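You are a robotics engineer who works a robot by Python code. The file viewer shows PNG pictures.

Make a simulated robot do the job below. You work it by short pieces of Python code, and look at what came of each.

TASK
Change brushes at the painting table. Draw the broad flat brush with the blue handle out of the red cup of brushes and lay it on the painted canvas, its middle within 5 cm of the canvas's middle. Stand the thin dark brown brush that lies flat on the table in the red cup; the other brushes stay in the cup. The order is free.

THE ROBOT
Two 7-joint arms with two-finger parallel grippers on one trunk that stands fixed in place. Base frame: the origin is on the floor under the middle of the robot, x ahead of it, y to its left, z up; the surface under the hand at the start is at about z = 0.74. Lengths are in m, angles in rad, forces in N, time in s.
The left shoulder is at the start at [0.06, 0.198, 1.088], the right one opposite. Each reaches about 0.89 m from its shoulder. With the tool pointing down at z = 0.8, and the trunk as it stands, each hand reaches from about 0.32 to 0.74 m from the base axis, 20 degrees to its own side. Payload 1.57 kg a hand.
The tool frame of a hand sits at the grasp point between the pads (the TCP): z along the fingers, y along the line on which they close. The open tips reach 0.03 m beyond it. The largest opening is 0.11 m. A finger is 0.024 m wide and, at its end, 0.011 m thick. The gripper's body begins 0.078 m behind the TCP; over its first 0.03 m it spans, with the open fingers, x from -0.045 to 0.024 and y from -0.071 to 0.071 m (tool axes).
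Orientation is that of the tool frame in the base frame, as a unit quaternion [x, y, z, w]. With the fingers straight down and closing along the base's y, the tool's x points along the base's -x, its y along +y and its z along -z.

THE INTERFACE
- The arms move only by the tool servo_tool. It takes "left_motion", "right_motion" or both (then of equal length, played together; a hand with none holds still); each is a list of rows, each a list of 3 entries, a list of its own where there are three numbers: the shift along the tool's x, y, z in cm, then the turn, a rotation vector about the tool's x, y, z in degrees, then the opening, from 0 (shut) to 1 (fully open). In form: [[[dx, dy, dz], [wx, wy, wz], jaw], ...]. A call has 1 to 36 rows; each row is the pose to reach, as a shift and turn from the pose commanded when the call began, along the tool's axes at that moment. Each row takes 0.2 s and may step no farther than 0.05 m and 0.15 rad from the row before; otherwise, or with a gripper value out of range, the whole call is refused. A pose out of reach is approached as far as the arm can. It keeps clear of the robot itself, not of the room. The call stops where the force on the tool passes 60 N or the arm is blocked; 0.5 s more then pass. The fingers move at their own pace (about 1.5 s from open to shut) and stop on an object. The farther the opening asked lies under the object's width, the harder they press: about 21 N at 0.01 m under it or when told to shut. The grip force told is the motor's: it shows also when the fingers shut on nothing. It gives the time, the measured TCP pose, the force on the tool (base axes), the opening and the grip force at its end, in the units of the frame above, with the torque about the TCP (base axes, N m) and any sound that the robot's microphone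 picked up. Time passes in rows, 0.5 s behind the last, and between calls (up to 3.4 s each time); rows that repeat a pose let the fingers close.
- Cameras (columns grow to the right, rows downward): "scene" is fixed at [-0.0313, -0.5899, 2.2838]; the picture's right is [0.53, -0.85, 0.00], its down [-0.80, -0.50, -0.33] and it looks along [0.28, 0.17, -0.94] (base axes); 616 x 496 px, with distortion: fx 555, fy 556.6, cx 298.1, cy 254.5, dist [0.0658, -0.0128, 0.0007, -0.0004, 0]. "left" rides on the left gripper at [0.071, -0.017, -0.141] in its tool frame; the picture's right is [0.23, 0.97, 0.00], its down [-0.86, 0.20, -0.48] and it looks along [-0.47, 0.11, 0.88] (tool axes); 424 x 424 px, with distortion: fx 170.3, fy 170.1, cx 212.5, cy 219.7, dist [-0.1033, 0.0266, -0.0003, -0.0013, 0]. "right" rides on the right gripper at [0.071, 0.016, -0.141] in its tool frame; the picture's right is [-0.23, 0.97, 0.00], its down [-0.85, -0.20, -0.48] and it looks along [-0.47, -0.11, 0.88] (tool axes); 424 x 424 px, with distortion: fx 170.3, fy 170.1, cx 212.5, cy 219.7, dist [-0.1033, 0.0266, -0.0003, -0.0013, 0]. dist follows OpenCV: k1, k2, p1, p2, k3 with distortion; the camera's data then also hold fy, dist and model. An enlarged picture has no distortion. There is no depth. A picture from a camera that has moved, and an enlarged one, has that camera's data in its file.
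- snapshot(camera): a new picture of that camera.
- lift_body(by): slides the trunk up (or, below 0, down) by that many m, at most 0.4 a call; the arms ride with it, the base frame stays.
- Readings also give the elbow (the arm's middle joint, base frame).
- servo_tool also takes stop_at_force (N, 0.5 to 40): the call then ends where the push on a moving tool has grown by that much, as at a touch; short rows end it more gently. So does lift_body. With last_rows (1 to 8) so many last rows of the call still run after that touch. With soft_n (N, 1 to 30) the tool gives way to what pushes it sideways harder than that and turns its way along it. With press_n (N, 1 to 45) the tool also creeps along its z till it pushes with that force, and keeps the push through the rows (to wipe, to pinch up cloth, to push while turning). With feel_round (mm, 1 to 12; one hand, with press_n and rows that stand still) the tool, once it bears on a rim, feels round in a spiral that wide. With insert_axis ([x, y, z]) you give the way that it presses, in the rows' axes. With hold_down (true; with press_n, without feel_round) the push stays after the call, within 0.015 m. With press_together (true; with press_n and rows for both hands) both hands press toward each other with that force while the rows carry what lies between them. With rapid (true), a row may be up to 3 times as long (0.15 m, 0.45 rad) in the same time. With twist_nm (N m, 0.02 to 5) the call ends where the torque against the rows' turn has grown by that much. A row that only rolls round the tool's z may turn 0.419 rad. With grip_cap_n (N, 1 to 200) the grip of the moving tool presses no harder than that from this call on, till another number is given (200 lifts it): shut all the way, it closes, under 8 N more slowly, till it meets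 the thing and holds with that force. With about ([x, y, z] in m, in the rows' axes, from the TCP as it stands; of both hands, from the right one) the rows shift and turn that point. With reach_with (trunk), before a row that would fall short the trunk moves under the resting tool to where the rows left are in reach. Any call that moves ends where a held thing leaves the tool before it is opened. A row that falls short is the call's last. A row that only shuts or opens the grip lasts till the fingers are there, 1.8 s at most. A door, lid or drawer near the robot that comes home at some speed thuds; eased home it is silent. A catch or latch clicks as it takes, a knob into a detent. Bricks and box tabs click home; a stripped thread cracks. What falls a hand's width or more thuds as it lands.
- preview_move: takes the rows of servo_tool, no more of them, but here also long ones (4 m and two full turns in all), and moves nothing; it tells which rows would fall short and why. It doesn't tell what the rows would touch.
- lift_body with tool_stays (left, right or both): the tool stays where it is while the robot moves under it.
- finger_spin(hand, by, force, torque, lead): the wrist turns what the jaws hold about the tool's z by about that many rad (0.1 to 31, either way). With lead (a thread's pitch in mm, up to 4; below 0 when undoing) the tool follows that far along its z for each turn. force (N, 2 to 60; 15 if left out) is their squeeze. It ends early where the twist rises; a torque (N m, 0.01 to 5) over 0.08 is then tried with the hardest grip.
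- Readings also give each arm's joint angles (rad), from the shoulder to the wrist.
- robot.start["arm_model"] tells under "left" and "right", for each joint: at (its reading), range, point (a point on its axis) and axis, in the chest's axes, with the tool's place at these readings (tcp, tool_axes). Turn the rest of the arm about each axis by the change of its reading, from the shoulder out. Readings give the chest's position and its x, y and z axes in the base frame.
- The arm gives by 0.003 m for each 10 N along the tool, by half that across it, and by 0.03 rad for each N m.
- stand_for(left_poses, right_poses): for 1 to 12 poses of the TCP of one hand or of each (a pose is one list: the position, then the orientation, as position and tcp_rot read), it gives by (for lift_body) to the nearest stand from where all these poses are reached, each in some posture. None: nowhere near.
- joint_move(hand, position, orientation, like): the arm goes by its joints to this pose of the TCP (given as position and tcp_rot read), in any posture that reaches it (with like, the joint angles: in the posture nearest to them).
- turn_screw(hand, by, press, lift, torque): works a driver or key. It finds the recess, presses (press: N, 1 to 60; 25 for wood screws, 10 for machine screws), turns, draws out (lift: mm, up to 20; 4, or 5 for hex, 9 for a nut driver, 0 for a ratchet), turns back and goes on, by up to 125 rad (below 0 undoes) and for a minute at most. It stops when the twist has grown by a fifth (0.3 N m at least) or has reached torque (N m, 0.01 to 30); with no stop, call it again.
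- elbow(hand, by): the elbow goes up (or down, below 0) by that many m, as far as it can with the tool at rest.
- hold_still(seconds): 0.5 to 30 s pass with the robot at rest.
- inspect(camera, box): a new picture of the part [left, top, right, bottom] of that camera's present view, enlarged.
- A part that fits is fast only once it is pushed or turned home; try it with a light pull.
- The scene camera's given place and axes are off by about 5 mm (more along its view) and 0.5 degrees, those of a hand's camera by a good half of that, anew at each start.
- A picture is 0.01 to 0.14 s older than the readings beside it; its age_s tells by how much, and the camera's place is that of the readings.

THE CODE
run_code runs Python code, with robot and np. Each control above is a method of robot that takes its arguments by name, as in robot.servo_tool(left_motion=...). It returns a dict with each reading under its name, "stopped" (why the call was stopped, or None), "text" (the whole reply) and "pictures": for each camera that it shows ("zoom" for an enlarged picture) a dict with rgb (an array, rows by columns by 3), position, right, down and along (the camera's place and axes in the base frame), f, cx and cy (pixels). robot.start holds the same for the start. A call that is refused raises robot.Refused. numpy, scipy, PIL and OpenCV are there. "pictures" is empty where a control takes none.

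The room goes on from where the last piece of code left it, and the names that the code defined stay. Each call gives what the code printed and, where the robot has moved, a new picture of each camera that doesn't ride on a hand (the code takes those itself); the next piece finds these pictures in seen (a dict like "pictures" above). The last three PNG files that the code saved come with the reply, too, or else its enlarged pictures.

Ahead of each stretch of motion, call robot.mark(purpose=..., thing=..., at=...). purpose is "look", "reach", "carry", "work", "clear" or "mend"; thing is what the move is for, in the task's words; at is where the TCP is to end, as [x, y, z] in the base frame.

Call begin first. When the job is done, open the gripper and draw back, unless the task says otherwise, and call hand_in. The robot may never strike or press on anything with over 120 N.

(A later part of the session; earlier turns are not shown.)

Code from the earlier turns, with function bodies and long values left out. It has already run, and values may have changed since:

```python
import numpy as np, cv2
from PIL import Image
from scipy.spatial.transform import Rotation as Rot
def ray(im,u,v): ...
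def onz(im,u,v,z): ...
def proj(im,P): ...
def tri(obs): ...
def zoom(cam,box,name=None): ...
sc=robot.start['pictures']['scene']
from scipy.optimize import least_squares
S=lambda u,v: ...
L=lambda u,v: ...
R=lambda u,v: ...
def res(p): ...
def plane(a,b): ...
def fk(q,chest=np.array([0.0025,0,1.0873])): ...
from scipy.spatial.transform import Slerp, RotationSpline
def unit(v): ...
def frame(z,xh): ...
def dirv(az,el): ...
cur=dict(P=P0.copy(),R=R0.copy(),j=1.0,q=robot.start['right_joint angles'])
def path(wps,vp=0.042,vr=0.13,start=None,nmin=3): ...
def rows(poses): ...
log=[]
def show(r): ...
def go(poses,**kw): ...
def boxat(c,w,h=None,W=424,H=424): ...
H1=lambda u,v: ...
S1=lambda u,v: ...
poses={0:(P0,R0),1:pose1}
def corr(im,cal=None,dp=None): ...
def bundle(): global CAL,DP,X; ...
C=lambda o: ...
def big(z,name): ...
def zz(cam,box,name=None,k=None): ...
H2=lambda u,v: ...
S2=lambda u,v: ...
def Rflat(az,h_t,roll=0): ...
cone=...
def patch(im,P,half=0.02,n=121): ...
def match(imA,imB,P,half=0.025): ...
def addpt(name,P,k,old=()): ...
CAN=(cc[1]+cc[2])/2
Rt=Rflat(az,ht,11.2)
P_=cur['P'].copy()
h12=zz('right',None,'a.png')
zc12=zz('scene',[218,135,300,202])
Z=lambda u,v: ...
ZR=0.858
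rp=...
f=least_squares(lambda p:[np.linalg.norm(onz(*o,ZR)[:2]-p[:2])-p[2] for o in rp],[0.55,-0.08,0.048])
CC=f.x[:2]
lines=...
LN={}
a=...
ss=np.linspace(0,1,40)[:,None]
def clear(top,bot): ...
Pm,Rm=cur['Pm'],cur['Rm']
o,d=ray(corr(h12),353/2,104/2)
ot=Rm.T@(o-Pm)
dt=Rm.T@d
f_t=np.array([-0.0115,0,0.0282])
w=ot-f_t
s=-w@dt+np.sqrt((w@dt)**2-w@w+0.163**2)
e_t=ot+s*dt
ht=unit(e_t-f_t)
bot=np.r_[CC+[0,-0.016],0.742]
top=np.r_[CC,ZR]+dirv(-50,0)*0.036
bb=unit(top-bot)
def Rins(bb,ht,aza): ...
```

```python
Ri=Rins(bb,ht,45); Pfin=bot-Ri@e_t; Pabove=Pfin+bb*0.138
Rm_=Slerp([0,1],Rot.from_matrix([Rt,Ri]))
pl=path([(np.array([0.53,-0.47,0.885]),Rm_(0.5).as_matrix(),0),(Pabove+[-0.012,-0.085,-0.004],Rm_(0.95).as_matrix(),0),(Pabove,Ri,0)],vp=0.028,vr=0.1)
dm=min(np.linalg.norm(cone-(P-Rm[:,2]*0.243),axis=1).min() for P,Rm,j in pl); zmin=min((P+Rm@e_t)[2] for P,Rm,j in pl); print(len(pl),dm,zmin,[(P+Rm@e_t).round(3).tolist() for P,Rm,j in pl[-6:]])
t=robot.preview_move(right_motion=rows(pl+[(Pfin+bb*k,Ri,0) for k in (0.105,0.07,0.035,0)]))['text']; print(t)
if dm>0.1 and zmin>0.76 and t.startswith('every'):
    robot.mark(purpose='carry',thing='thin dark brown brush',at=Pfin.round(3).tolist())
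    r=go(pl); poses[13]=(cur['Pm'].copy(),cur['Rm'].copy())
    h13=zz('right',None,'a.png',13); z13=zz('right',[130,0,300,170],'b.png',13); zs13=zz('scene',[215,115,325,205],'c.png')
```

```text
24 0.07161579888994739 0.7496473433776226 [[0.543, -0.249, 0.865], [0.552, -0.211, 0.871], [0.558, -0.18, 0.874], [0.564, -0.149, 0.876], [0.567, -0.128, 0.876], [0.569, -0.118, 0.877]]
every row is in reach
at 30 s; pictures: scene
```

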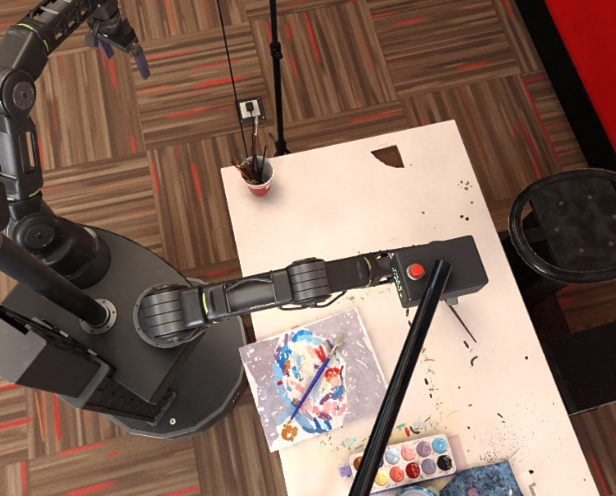

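```python
pl=path([(np.array([0.535,-0.58,0.815]),Rm_(0.08).as_matrix(),0),(np.array([0.54,-0.46,0.845]),Rm_(0.27).as_matrix(),0),(np.array([0.55,-0.34,0.945]),Rm_(0.62).as_matrix(),0),(Pabove+[-0.012,-0.08,-0.004],Rm_(0.93).as_matrix(),0),(Pabove,Ri,0)],vp=0.03,vr=0.11)
dm=min(np.linalg.norm(cone-(P-Rm[:,2]*0.243),axis=1).min() for P,Rm,j in pl); zmin=min((P+Rm@e_t)[2] for P,Rm,j in pl); print(len(pl),dm,zmin,[(P+Rm@e_t).round(3).tolist() for P,Rm,j in pl[-6:]])
print([(P-Rm[:,2]*0.243).round(3).tolist() for P,Rm,j in pl[::2]])
t=robot.preview_move(right_motion=rows(pl+[(Pfin+bb*k,Ri,0) for k in (0.105,0.07,0.035,0)]))['text']; print(t)
if dm>0.1 and zmin>0.76 and t.startswith('every'):
    robot.mark(purpose='carry',thing='thin dark brown brush',at=Pfin.round(3).tolist())
    r=go(pl); poses[13]=(cur['Pm'].copy(),cur['Rm'].copy())
    h13=zz('right',None,'a.png',13); z13=zz('right',[130,0,300,170],'b.png',13); zs13=zz('scene',[215,115,325,205],'c.png')
```

```text
23 0.1083268189030869 0.7524309788084097 [[0.535, -0.267, 0.856], [0.546, -0.226, 0.869], [0.555, -0.188, 0.873], [0.562, -0.153, 0.875], [0.567, -0.129, 0.876], [0.569, -0.118, 0.877]]
[[0.504, -0.631, 1.04], [0.506, -0.592, 1.045], [0.506, -0.545, 1.052], [0.497, -0.514, 1.063], [0.485, -0.486, 1.077], [0.468, -0.476, 1.095], [0.452, -0.469, 1.115], [0.437, -0.456, 1.127], [0.427, -0.439, 1.135], [0.419, -0.41, 1.125], [0.422, -0.358, 1.108], [0.424, -0.33, 1.1]]
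every row is in reach
at 30 s; pictures: scene
```

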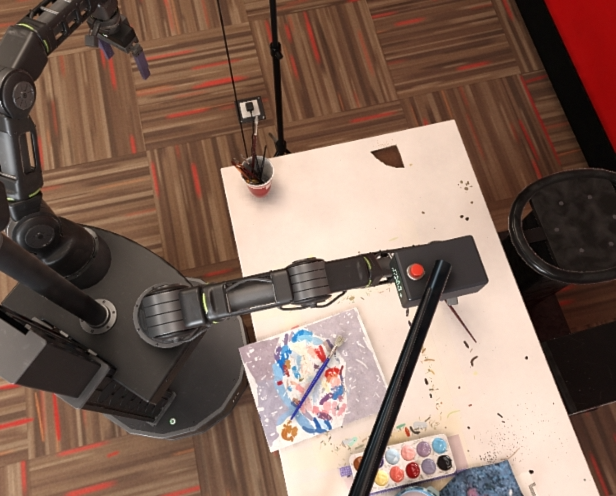

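```python
def bywrist(w,s):
    Rm=Rm_(s).as_matrix(); return (np.array(w)+Rm[:,2]*0.243,Rm,0)
pl=path([bywrist([0.485,-0.555,1.06],0.08),bywrist([0.455,-0.465,1.10],0.33),bywrist([0.43,-0.395,1.14],0.72),bywrist([0.424,-0.355,1.12],0.92),(Pabove,Ri,0)],vp=0.03,vr=0.11)
dm=min(np.linalg.norm(cone-(P-Rm[:,2]*0.243),axis=1).min() for P,Rm,j in pl); ends=np.array([P+Rm@e_t for P,Rm,j in pl]); zmin=ends[:,2].min()
near=ends[np.linalg.norm(ends[:,:2]-CC,axis=1)<0.10]; print(len(pl),dm,zmin,ends[-7:])
t=robot.preview_move(right_motion=rows(pl+[(Pfin+bb*k,Ri,0) for k in (0.105,0.07,0.035,0)]))['text']; print(t)
if dm>0.1 and zmin>0.76 and near[:,2].min()>0.868 and t.startswith('every'):
    robot.mark(purpose='carry',thing='thin dark brown brush',at=Pfin.round(3).tolist())
    r=go(pl); poses[13]=(cur['Pm'].copy(),cur['Rm'].copy())
    h13=zz('right',None,'a.png',13); z13=zz('right',[130,0,300,170],'b.png',13); zs13=zz('scene',[215,115,325,205],'c.png')
```

```text
23 0.11607959527315793 0.7630220569045124 [[ 0.5061 -0.3159  0.8196]
 [ 0.5165 -0.2793  0.8317]
 [ 0.5287 -0.2404  0.8445]
 [ 0.5416 -0.2012  0.8581]
 [ 0.555  -0.1606  0.8688]
 [ 0.5643 -0.1322  0.8743]
 [ 0.569  -0.1178  0.8767]]
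every row is in reach
{'stopped': None, 'time': 35.1, 'right_position': [0.5778, -0.1579, 1.0337], 'right_tcp_rot': [-0.253, 0.757, 0.299, 0.522], 'right_ft_force': [-0.4, 0.9, 0.2], 'right_moment': [0.01, -0.01, 0.02], 'right_width': 0.006, 'right_gripper_force': 12.7, 'right_joint angles': [1.096, 0.456, 0.881, 2.094, 1.286, 0.565, -2.251], 'right_elbow': [0.1564, -0.4046, 1.294], 'chest position': [0.0024, -0.0006, 1.088]}
  > right joints allow a turn about the tool's z of: [5.236, -2.793]
err mm [-1.2384 -3.1237  0.9626] deg [ 0.0256 -0.0519 -0.1985]
at 35 s; pictures: scene, a.png, b.png, c.png
```

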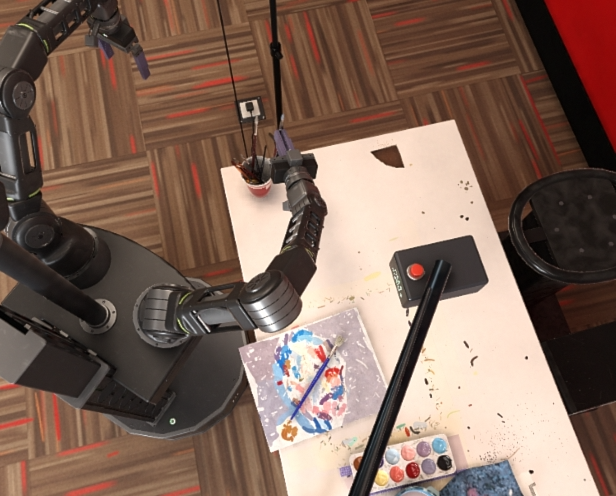

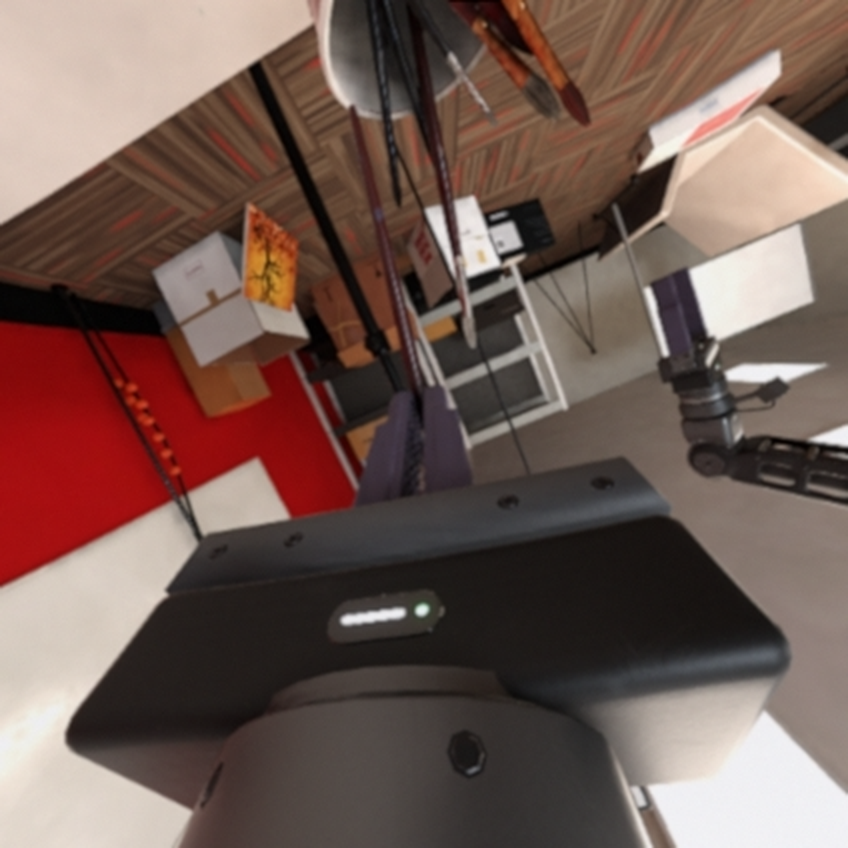

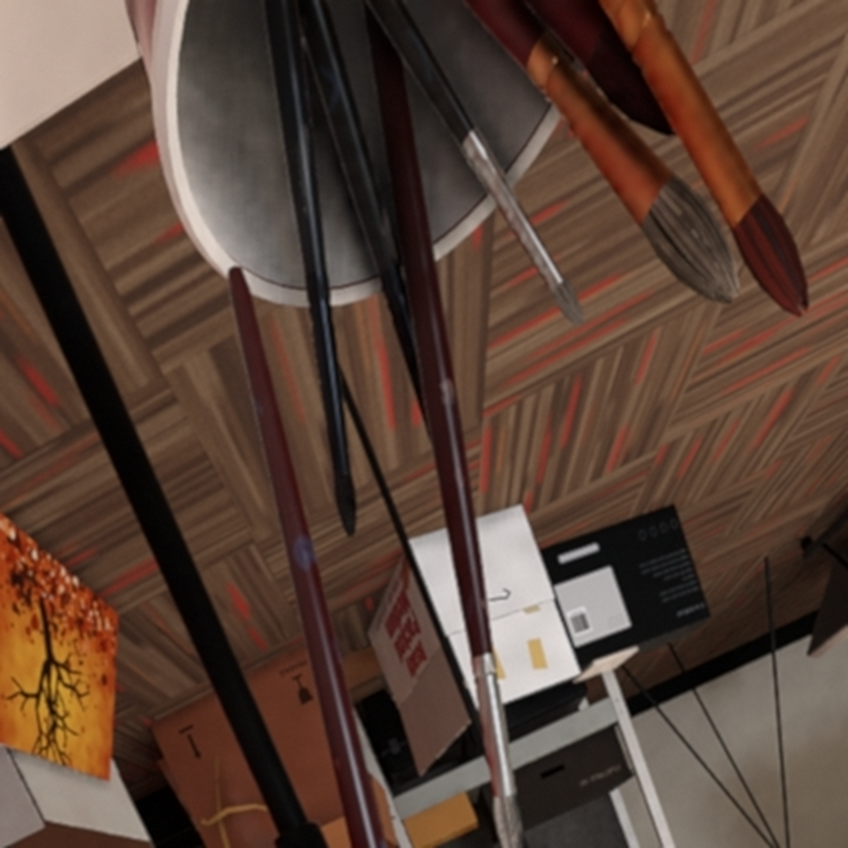

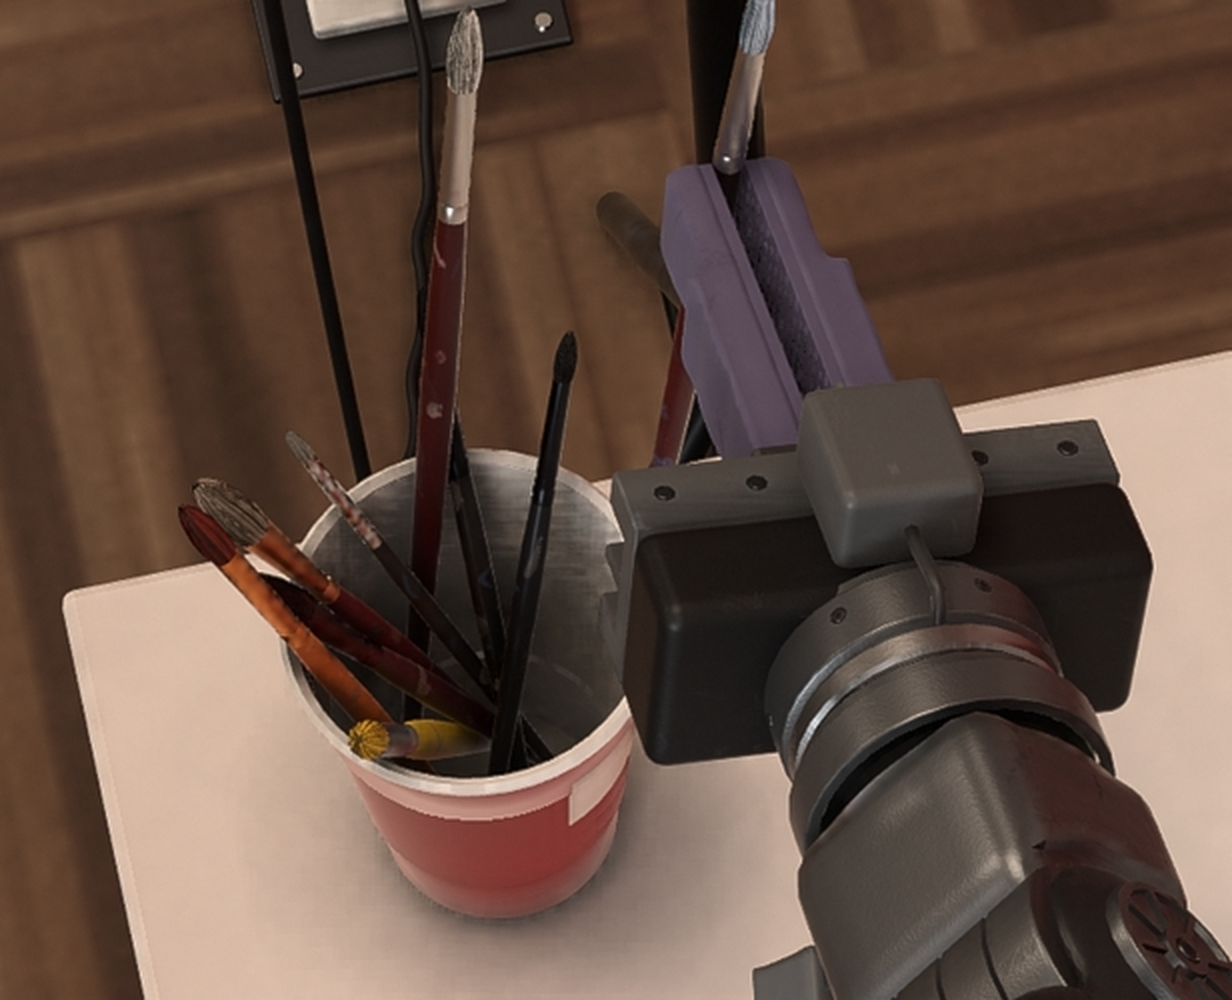

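```python
Pm,Rm=poses[13]
H=lambda u,v:(corr(z13),u/2,v/2); Sx=lambda u,v:(corr(zs13),u/2,v/2)
for n,ob in dict(spot=[H(303,551),Sx(661,465)],lf=[H(485,655),Sx(452,222)],btip=[H(351,535),Sx(570,331)],sf=[H(467,138),Sx(377,545)],of=[H(748,212),Sx(225,559)]).items(): print(n,tri(ob))
print('pred spot',Pm+Rm@(e_t-ht*0.0505),'end',Pm+Rm@e_t,proj(corr(z13),Pm+Rm@e_t)*2,proj(corr(zs13),[Pm+Rm@f_t,Pm+Rm@(e_t-ht*0.0505)])*2)
rh=[H(*p) for p in ((172,20),(163,110),(177,205),(225,280),(300,306),(380,291),(470,232),(545,140))]
print([(np.linalg.norm(onz(*o,ZR)[:2]-CC)).round(4) for o in rh])
f=least_squares(lambda p:[np.linalg.norm(onz(*o,p[2])[:2]-p[:2])-p[3] for o in rp+rh],[0.55,-0.08,0.86,0.048]); print(f.x,np.abs(f.fun).max())
e=Pm+Rm@e_t; d=Rm@ht
for z in (ZR,0.742): q=e+d*(z-e[2])/d[2]; print(z,(q[:2]-CC)*1000,np.linalg.norm(q[:2]-CC))
```

```text
spot (array([ 0.5737, -0.1305,  0.9306]), [0.0007, 0.0007])
lf (array([ 0.5958, -0.0557,  0.9472]), [0.0004, 0.0004])
btip (array([ 0.6035, -0.0822,  0.9076]), [0.0001, 0.0001])
sf (array([ 0.5508, -0.0538,  0.8527]), [0.0009, 0.0009])
of (array([ 0.5059, -0.0441,  0.907 ]), [0.0012, 0.0012])
pred spot [ 0.5778 -0.1258  0.927 ] end [ 0.5681 -0.1208  0.8777] [[245.1345 258.517 ]] [[726.9756 163.5239]
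 [657.3674 450.1198]]
[np.float64(0.0465), np.float64(0.0478), np.float64(0.0496), np.float64(0.0515), np.float64(0.0516), np.float64(0.0517), np.float64(0.0515), np.float64(0.05)]
[ 0.5415 -0.089   0.8601  0.0493] 0.0019768439537149393
0.858 [ 22.0034 -30.4785] 0.037591067247596546
0.742 [ -0.9883 -18.7707] 0.018796738282066426
at 35 s; pictures: none, as the robot has not moved
```

```python
off=np.array([0.0035,0.0065,0])
r=go(path([(Pabove+off-bb*0.012,Ri,0),(Pabove+off-bb*0.03,Ri,0),(Pabove+off-bb*0.068,Ri,0)],vp=0.01)); poses[14]=(cur['Pm'].copy(),cur['Rm'].copy())
h14=zz('right',None,'a.png',14); z14=zz('right',[130,0,300,170],'b.png',14); zs14=zz('scene',[215,115,325,205],'c.png')
```

```text
{'stopped': None, 'time': 37.3, 'right_position': [0.5662, -0.1431, 0.9666], 'right_tcp_rot': [-0.254, 0.757, 0.3, 0.522], 'right_ft_force': [-0.4, 0.3, 0.5], 'right_moment': [-0.02, 0.04, 0.0], 'right_width': 0.006, 'right_gripper_force': 13.4, 'right_joint angles': [1.127, 0.672, 0.883, 2.136, 1.382, 0.457, -2.552], 'right_elbow': [0.1729, -0.4427, 1.2417], 'chest position': [0.0025, -0.0006, 1.0879]}
  > right joints allow a turn about the tool's z of: [5.585, -2.618]
err mm [-3.0987 -1.4477  0.2315] deg [ 0.0526 -0.0571 -0.0518]
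at 37 s; pictures: scene, a.png, b.png, c.png
```

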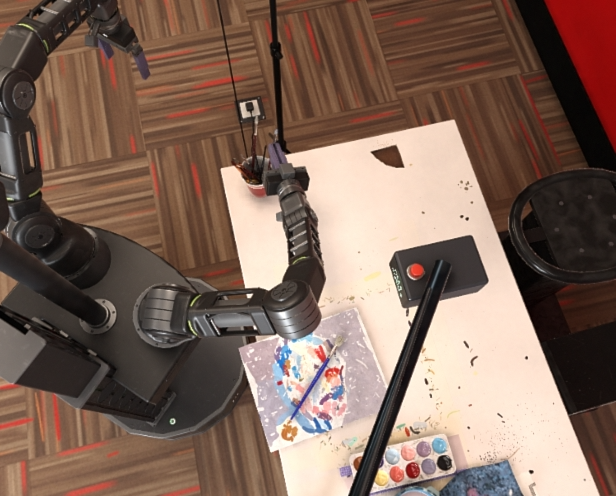

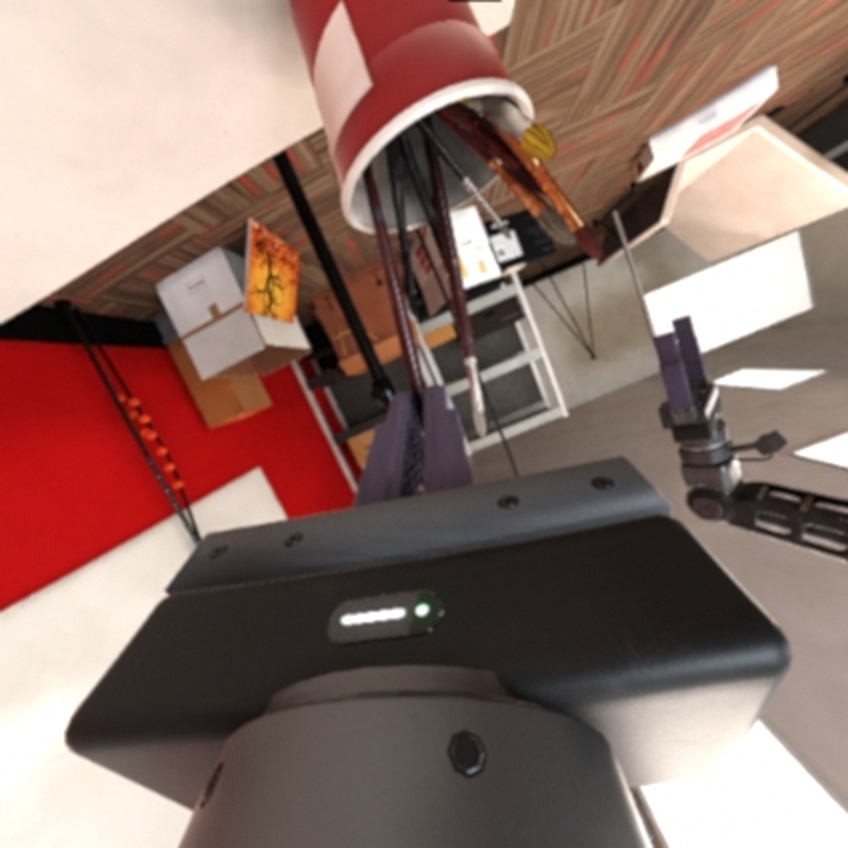

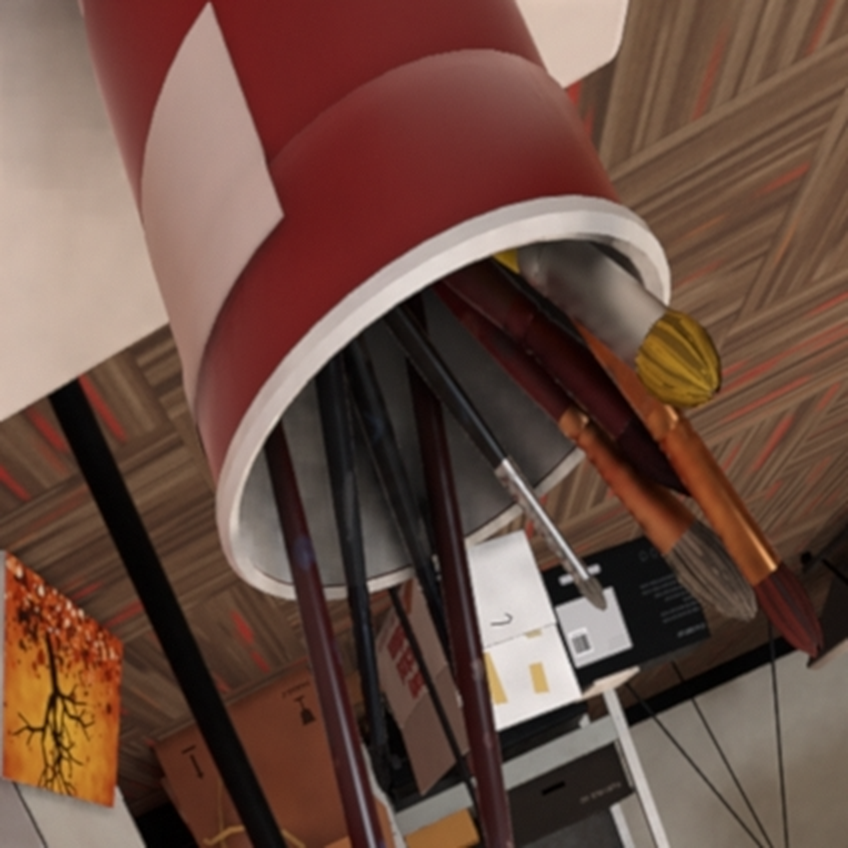

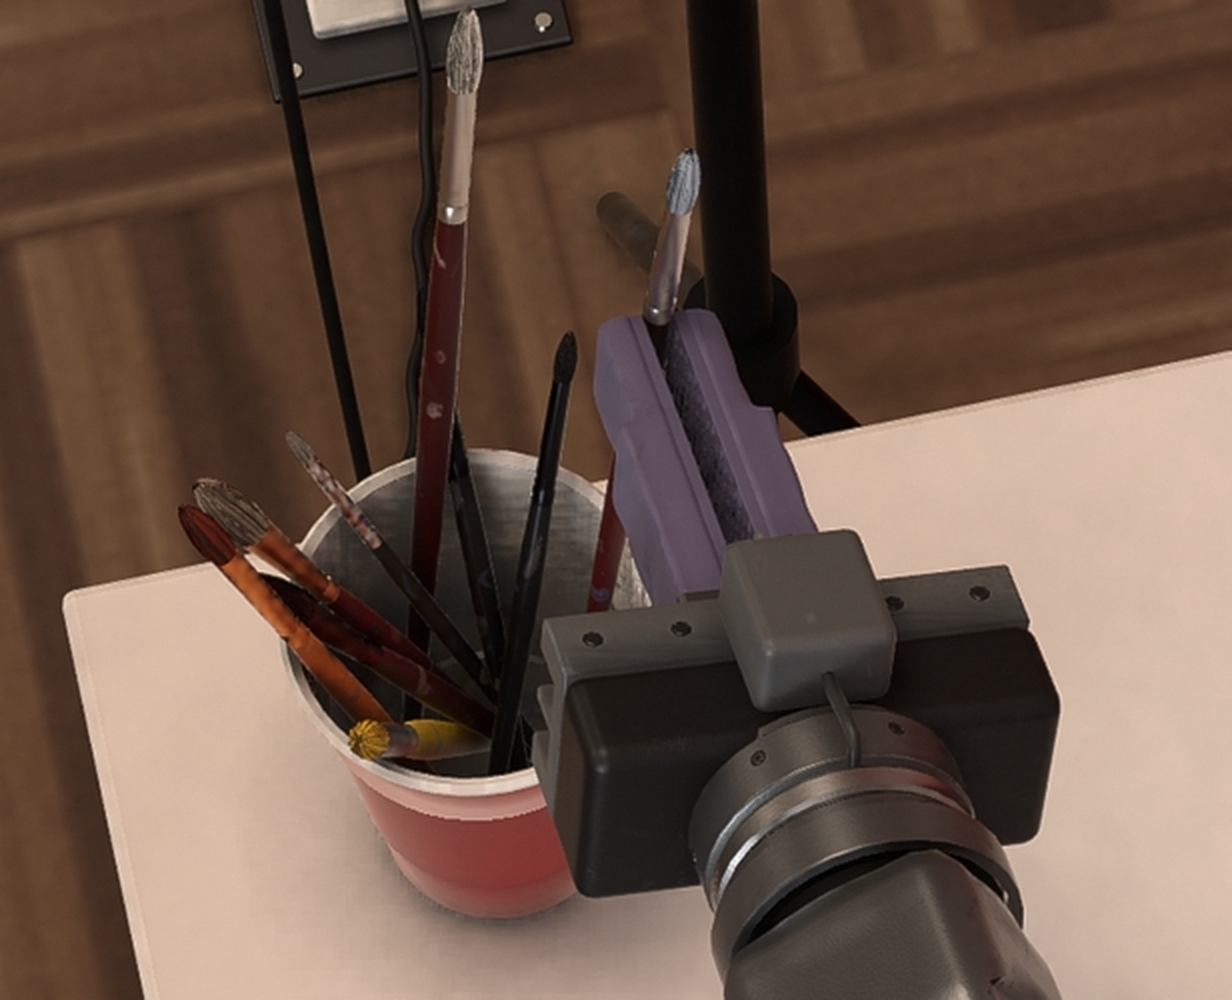

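```python
Pm,Rm=poses[14]
H=lambda u,v:(corr(z14),u/2,v/2); Sx=lambda u,v:(corr(zs14),u/2,v/2)
sp,er=tri([H(303,551),Sx(599,596)]); print(sp,er,Pm+Rm@(e_t-ht*0.0505))
rh=[H(*p) for p in ((227,520),(240,570),(275,592),(340,593),(400,577),(480,535),(560,475),(655,270),(590,225),(500,240),(400,293),(320,355),(260,430))]
print([(np.linalg.norm(onz(*o,ZR)[:2]-CC)).round(4) for o in rh])
f=least_squares(lambda p:[np.linalg.norm(onz(*o,p[2])[:2]-p[:2])-p[3] for o in rp]+[np.linalg.norm(onz(*o,p[2])[:2]-p[:2])-p[3]+0.0015 for o in rh],[0.55,-0.08,0.86,0.048]); print(f.x,np.abs(f.fun).max())
fe=Pm+Rm@f_t; d=unit(sp-fe); e=sp+d*0.0505; print(d,e,np.linalg.norm(sp-fe))
for z in (0.79,0.77,0.742): q=e-bb*(e[2]-z)/bb[2]; print(z,(q[:2]-f.x[:2])*1000,(q[:2]-CC)*1000)
```

```text
[ 0.5634 -0.1134  0.8621] [0.0003, 0.0003] [ 0.5662 -0.1109  0.8599]
[np.float64(0.0472), np.float64(0.0467), np.float64(0.0458), np.float64(0.0444), np.float64(0.0444), np.float64(0.0439), np.float64(0.0457), np.float64(0.0474), np.float64(0.0485), np.float64(0.0486), np.float64(0.0482), np.float64(0.0486), np.float64(0.048)]
[ 0.5427 -0.0874  0.8565  0.0492] 0.0018272643703822894
[-0.2212  0.0778 -0.9721] [ 0.5523 -0.1095  0.813 ] 0.11071071046702528
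0.79 [  5.0372 -19.7665] [  5.5343 -18.8348]
0.77 [  1.0475 -17.7704] [  1.5446 -16.8387]
0.742 [ -4.5381 -14.9758] [ -4.041  -14.0441]
at 37 s; pictures: none, as the robot has not moved
```

```python
P_=cur['P'].copy(); o2=np.array([0.0025,-0.001,0])
ks=list(np.arange(0.004,0.0601,0.004))+[0.063,0.066,0.068,0.070,0.0715]
pl=[(P_-bb*k+o2*min(1,k/0.05),Ri,0) for k in ks]
robot.mark(purpose='carry',thing='thin dark brown brush',at=pl[-1][0].round(3).tolist())
r=go(pl,stop_at_force=2.5); poses[15]=(cur['Pm'].copy(),cur['Rm'].copy())
h15=zz('right',None,'a.png',15); z15=zz('right',[140,100,310,270],'b.png',15); zs15=zz('scene',[215,115,325,205],'c.png')
```

```text
{'stopped': "stopped in row 20 (right hand): the force on the tool changed by as much as was asked; the commanded pose now lies on the row's line, as far along as the tool got", 'time': 42.0, 'right_position': [0.557, -0.1352, 0.9016], 'right_tcp_rot': [-0.254, 0.757, 0.3, 0.522], 'right_ft_force': [1.0, 0.7, -0.1], 'right_moment': [0.03, -0.06, -0.03], 'right_width': 0.006, 'right_gripper_force': 12.8, 'right_joint angles': [1.145, 0.88, 0.824, 2.124, 1.442, 0.412, -2.81], 'right_elbow': [0.1872, -0.465, 1.1804], 'chest position': [0.0025, -0.0006, 1.0879]}
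  > right joints allow a turn about the tool's z of: [5.76, -2.618]
  > stopped in row 20 (right hand): the force on the tool changed by as much as was asked; the commanded pose now lies on the row's line, as far along as the tool got
err mm [-0.8776  0.4872  5.0165] deg [ 0.0526 -0.0571 -0.0518]
at 42 s; pictures: scene, a.png, b.png, c.png
```

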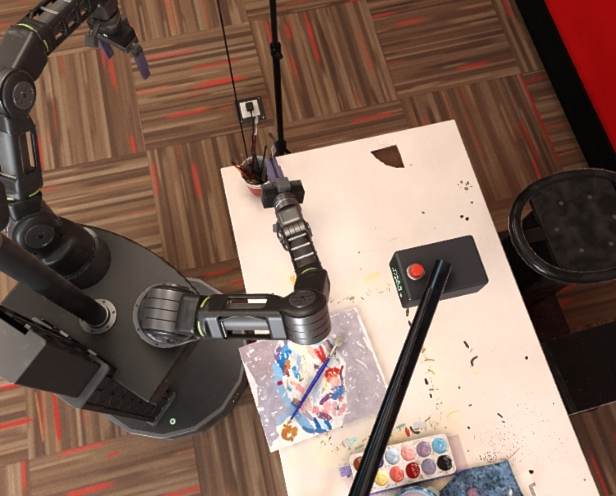

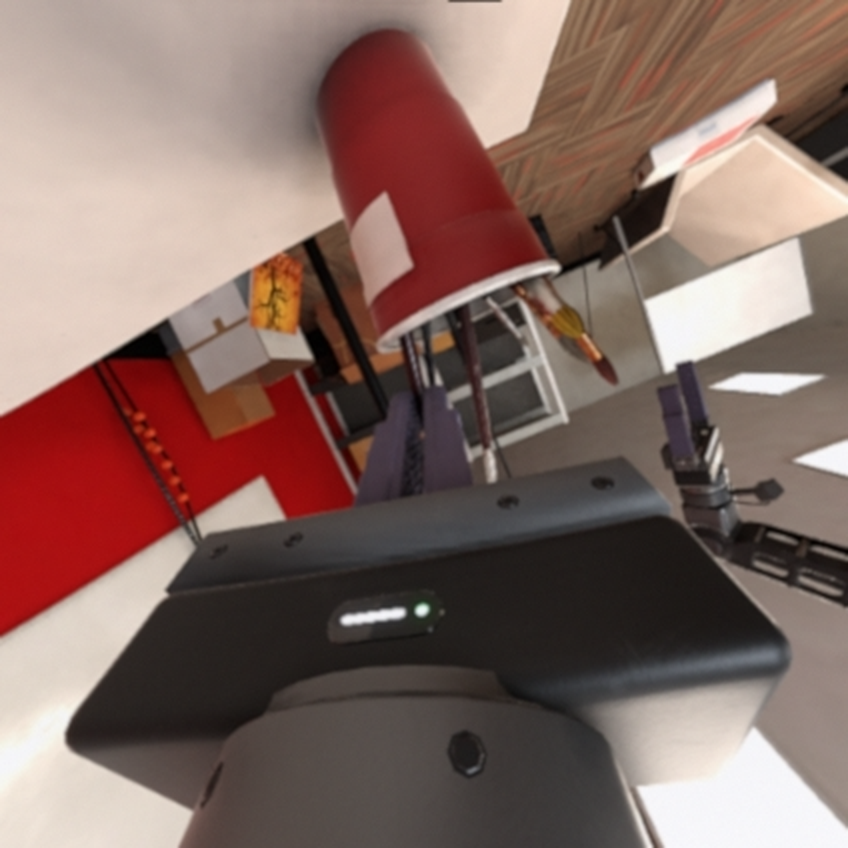

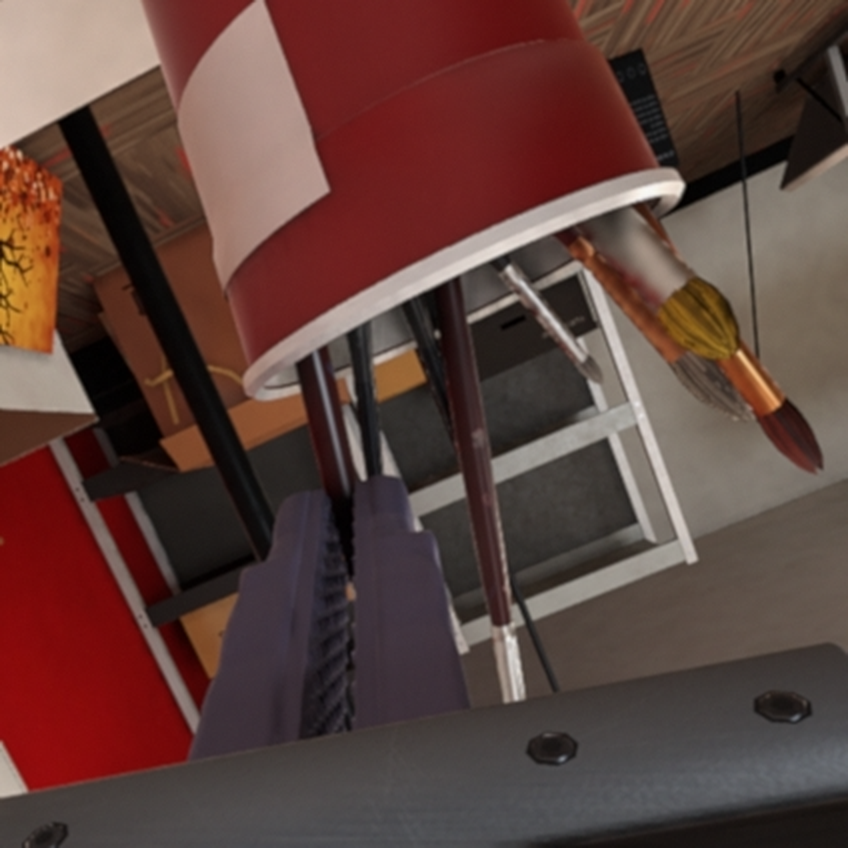

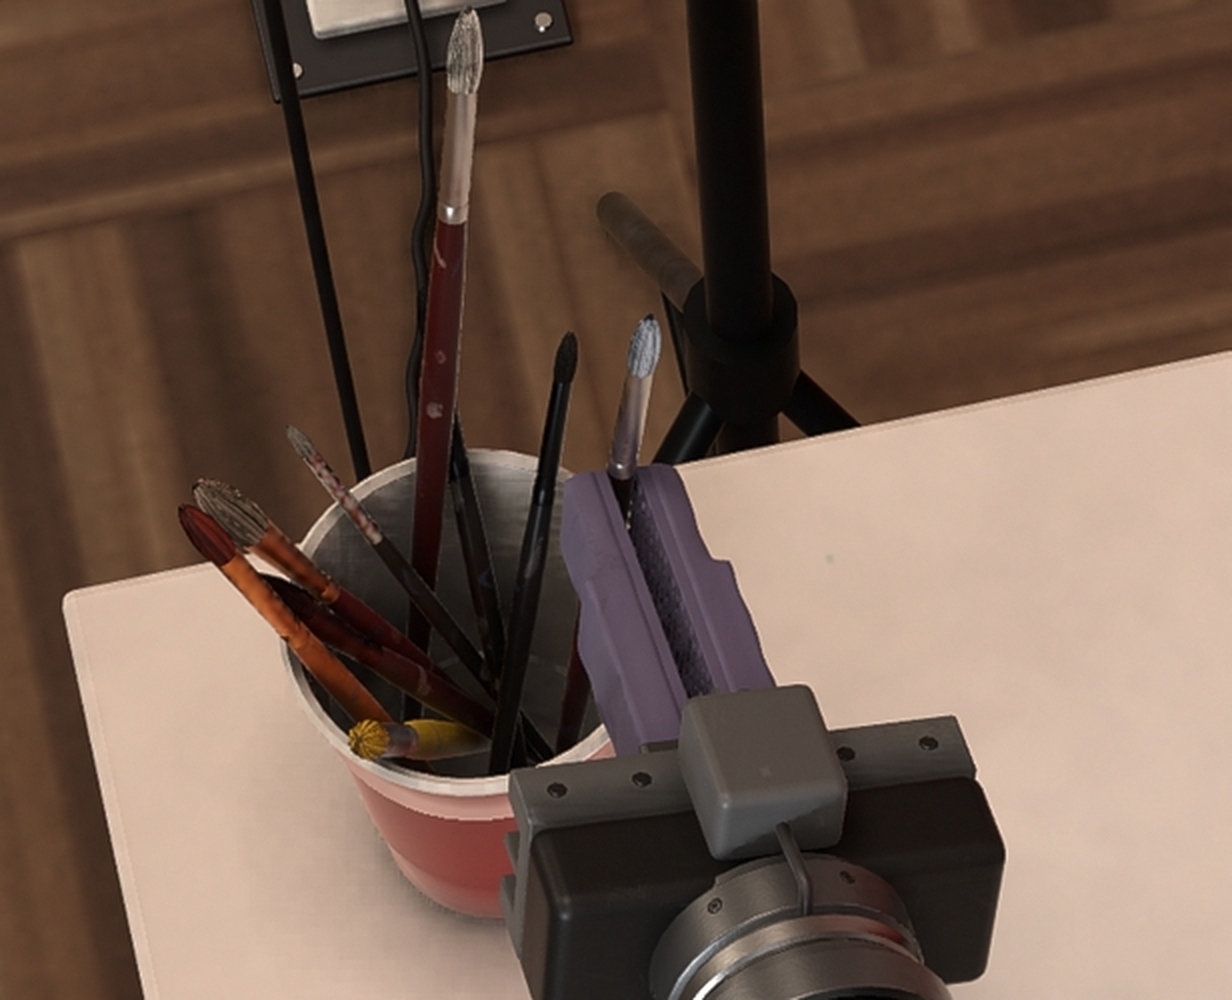

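```python
cur['R']=Ri.copy(); P_=cur['P'].copy()
Pout=P_-Ri[:,2]*0.10+[0.0,-0.02,0.04]
pl=[(P_,Ri,0.34)]+path([(P_-Ri[:,2]*0.025,Ri,0.34),(P_-Ri[:,2]*0.045+[0,-0.003,0.008],Ri,0.4),(Pout,Ri,1.0)],start=(P_,Ri,0.34),vp=0.018)
t=robot.preview_move(right_motion=rows(pl))['text']; print(t)
if t.startswith('every'):
    robot.mark(purpose='clear',thing='thin dark brown brush',at=Pout.round(3).tolist())
    r=go(pl)
    h16=zz('right',None,'a.png'); z16=zz('right',[150,50,320,220],'b.png'); zs16=zz('scene',[215,115,325,205],'c.png')
```

```text
every row is in reach
{'stopped': None, 'time': 45.2, 'right_position': [0.4927, -0.228, 0.9707], 'right_tcp_rot': [-0.254, 0.758, 0.3, 0.521], 'right_ft_force': [-0.3, 1.1, -0.6], 'right_moment': [0.03, 0.0, -0.03], 'right_width': 0.11, 'right_gripper_force': 0.0, 'right_joint angles': [1.374, 0.435, 0.799, 2.238, 1.187, 0.778, -2.431], 'right_elbow': [0.1118, -0.4294, 1.2947], 'chest position': [0.0021, -0.0007, 1.0879]}
  > right joints allow a turn about the tool's z of: [5.411, -2.443]
err mm [-0.6049 -0.8336  1.4636] deg [-0.0109  0.0894 -0.0466]
at 45 s; pictures: scene, a.png, b.png, c.png
```

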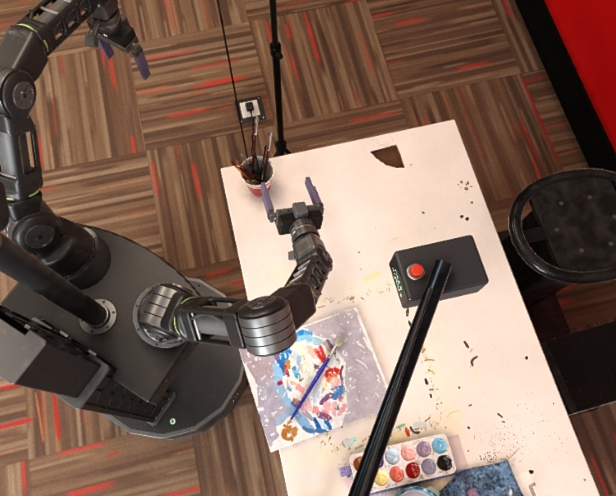

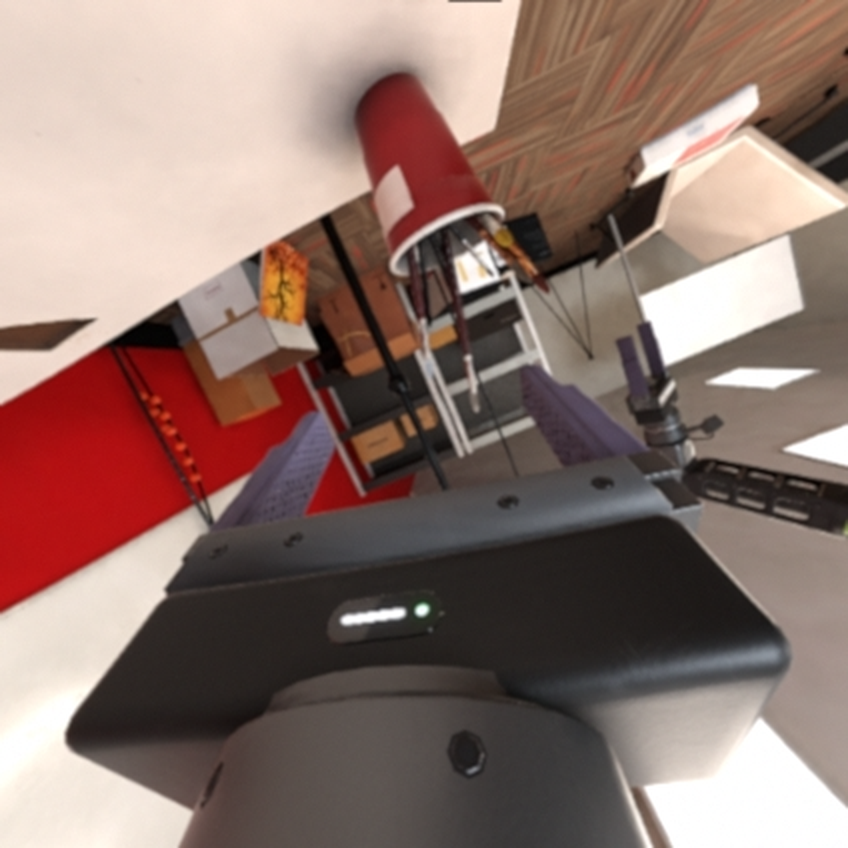

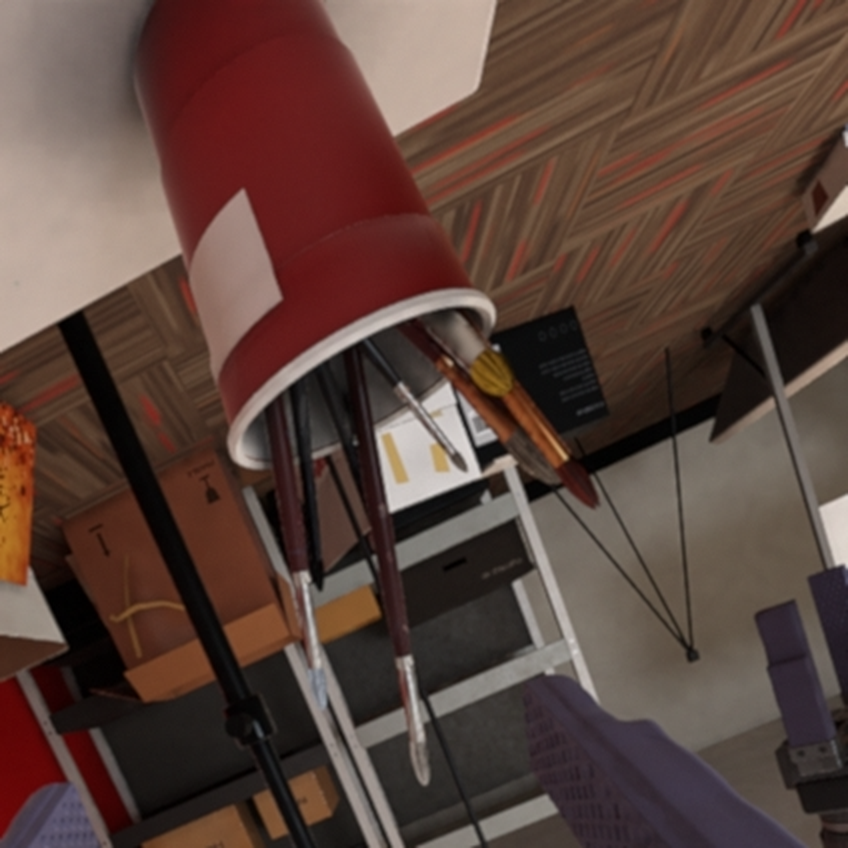

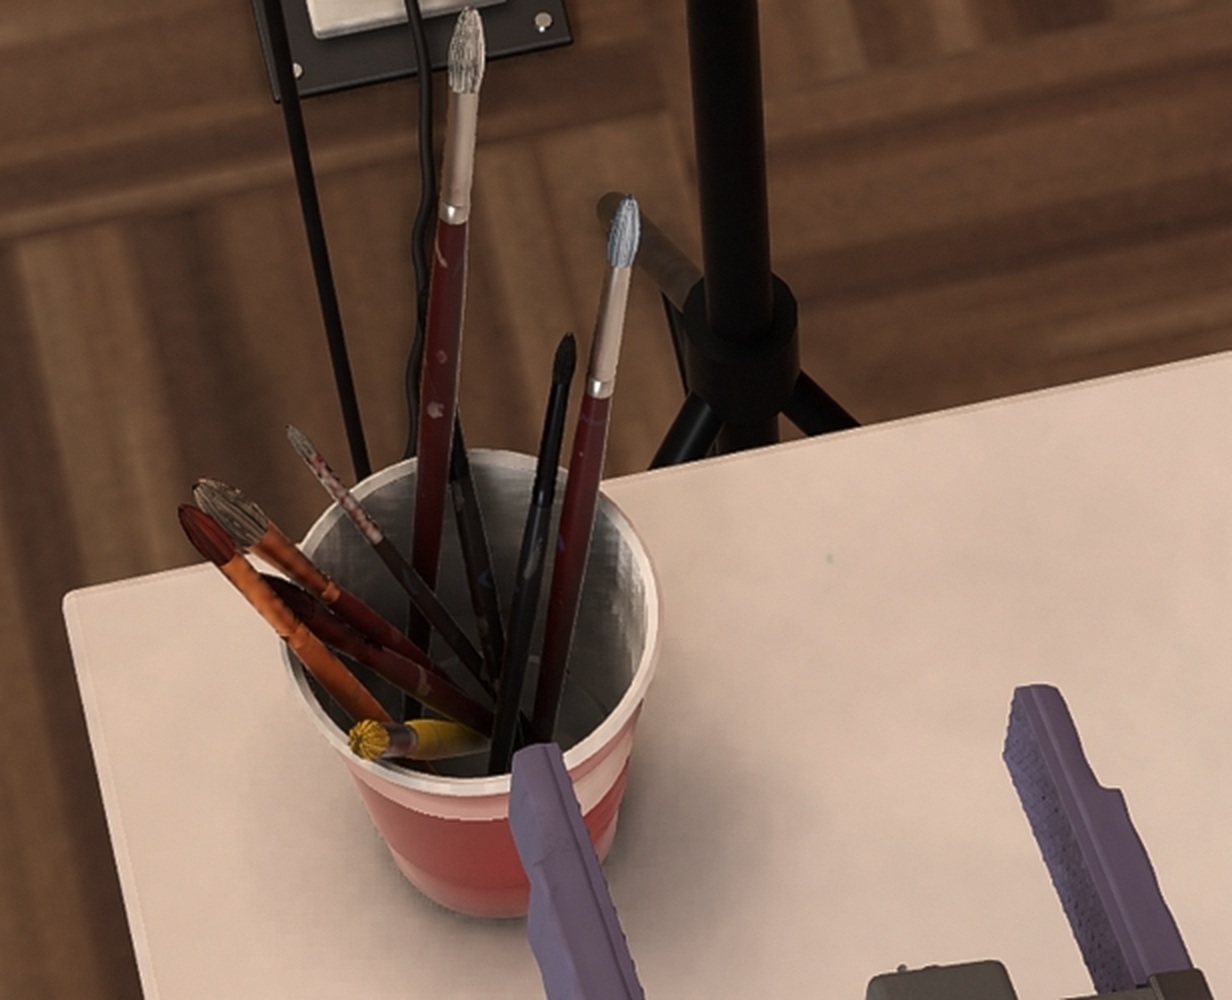

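```python
zf=zz('scene',[225,295,405,460],'a.png')
a=onz(corr(zf),470/2,759/2,0.748); c=onz(corr(zf),779/2,250/2,0.748); print('blue middle',(a+c)/2,'canvas',CAN,np.linalg.norm(((a+c)/2-CAN)[:2]))
fe,e1=tri([(corr(z16),301/2,572/2),(corr(zs16),598/2,395/2)]); tp,e2=tri([(corr(z16),322/2,709/2),(corr(zs16),630/2,195/2)]); d=unit(tp-fe); print(fe,tp,e1,e2,'end',fe-d*0.163,'lean',np.degrees(np.arccos(d[2])))
s=zz('scene',None); Image.fromarray(np.hstack([sc['rgb'],s['rgb']])).save('b.png')
print([l for r in log for l in r['text'].split('\n') if 'sound' in l.lower() or 'thud' in l.lower()])
```

```text
blue middle [ 0.1521 -0.5291  0.748 ] canvas [ 0.152  -0.5256  0.741 ] 0.0035311442123369713
[ 0.5959 -0.0947  0.8984] [ 0.622  -0.0903  0.9524] [0.0001, 0.0001] [0.0005, 0.0005] end [ 0.5251 -0.1066  0.7521] lean 26.131087055356808
[]
at 45 s; pictures: a.png, b.png
```

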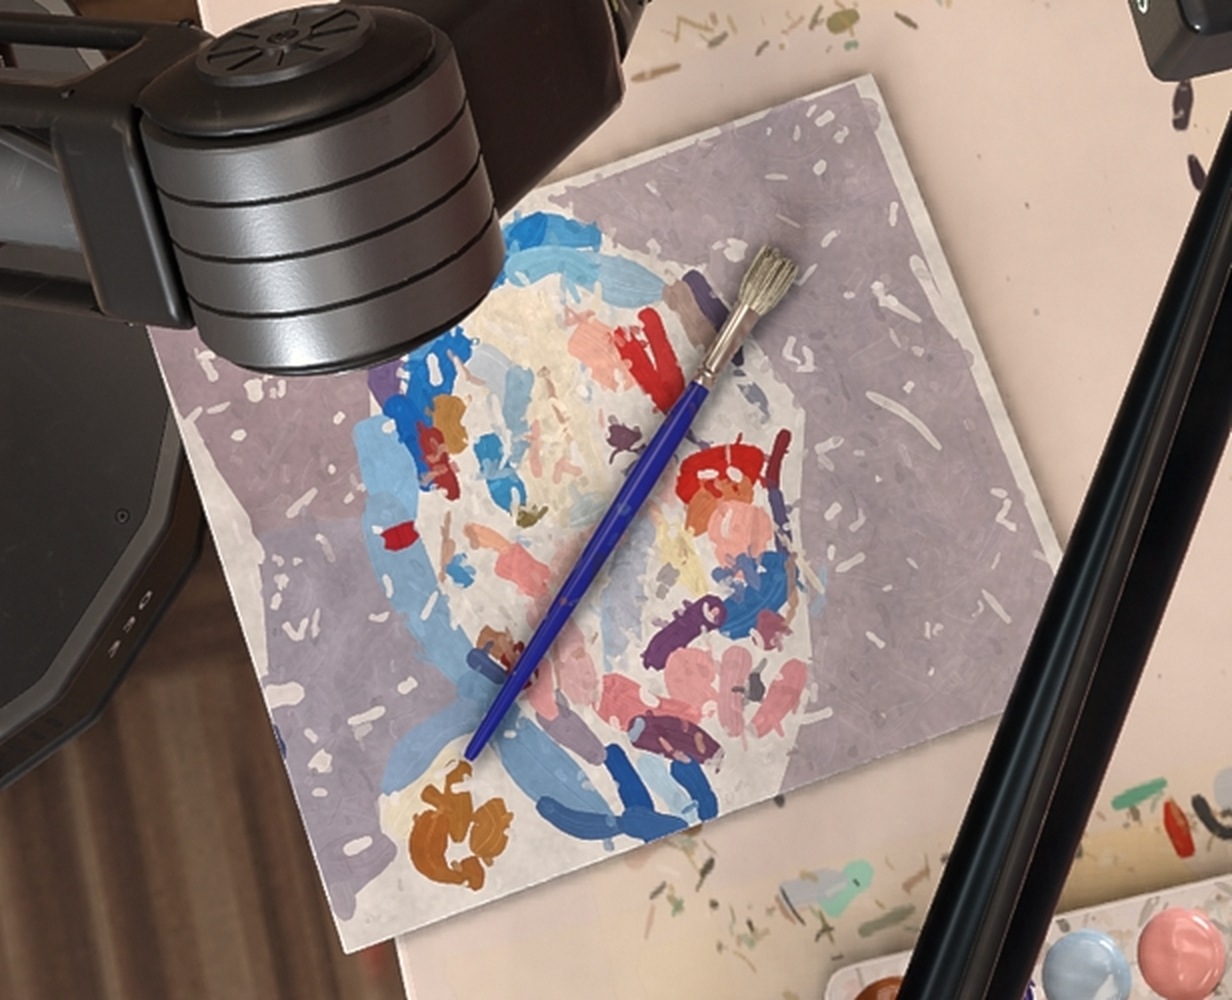

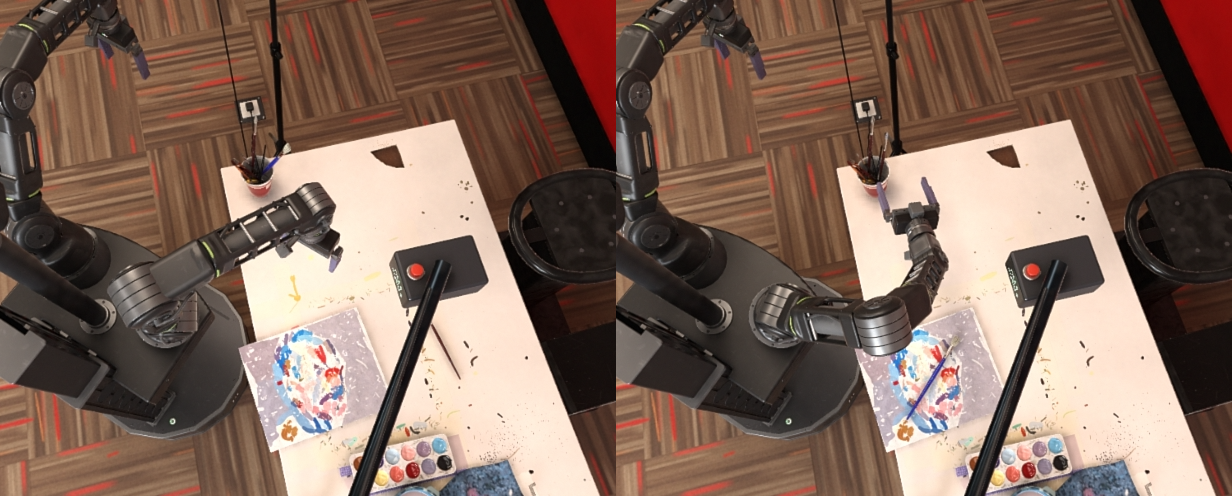

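Request:
hand_in()

```text
Handed in.
```

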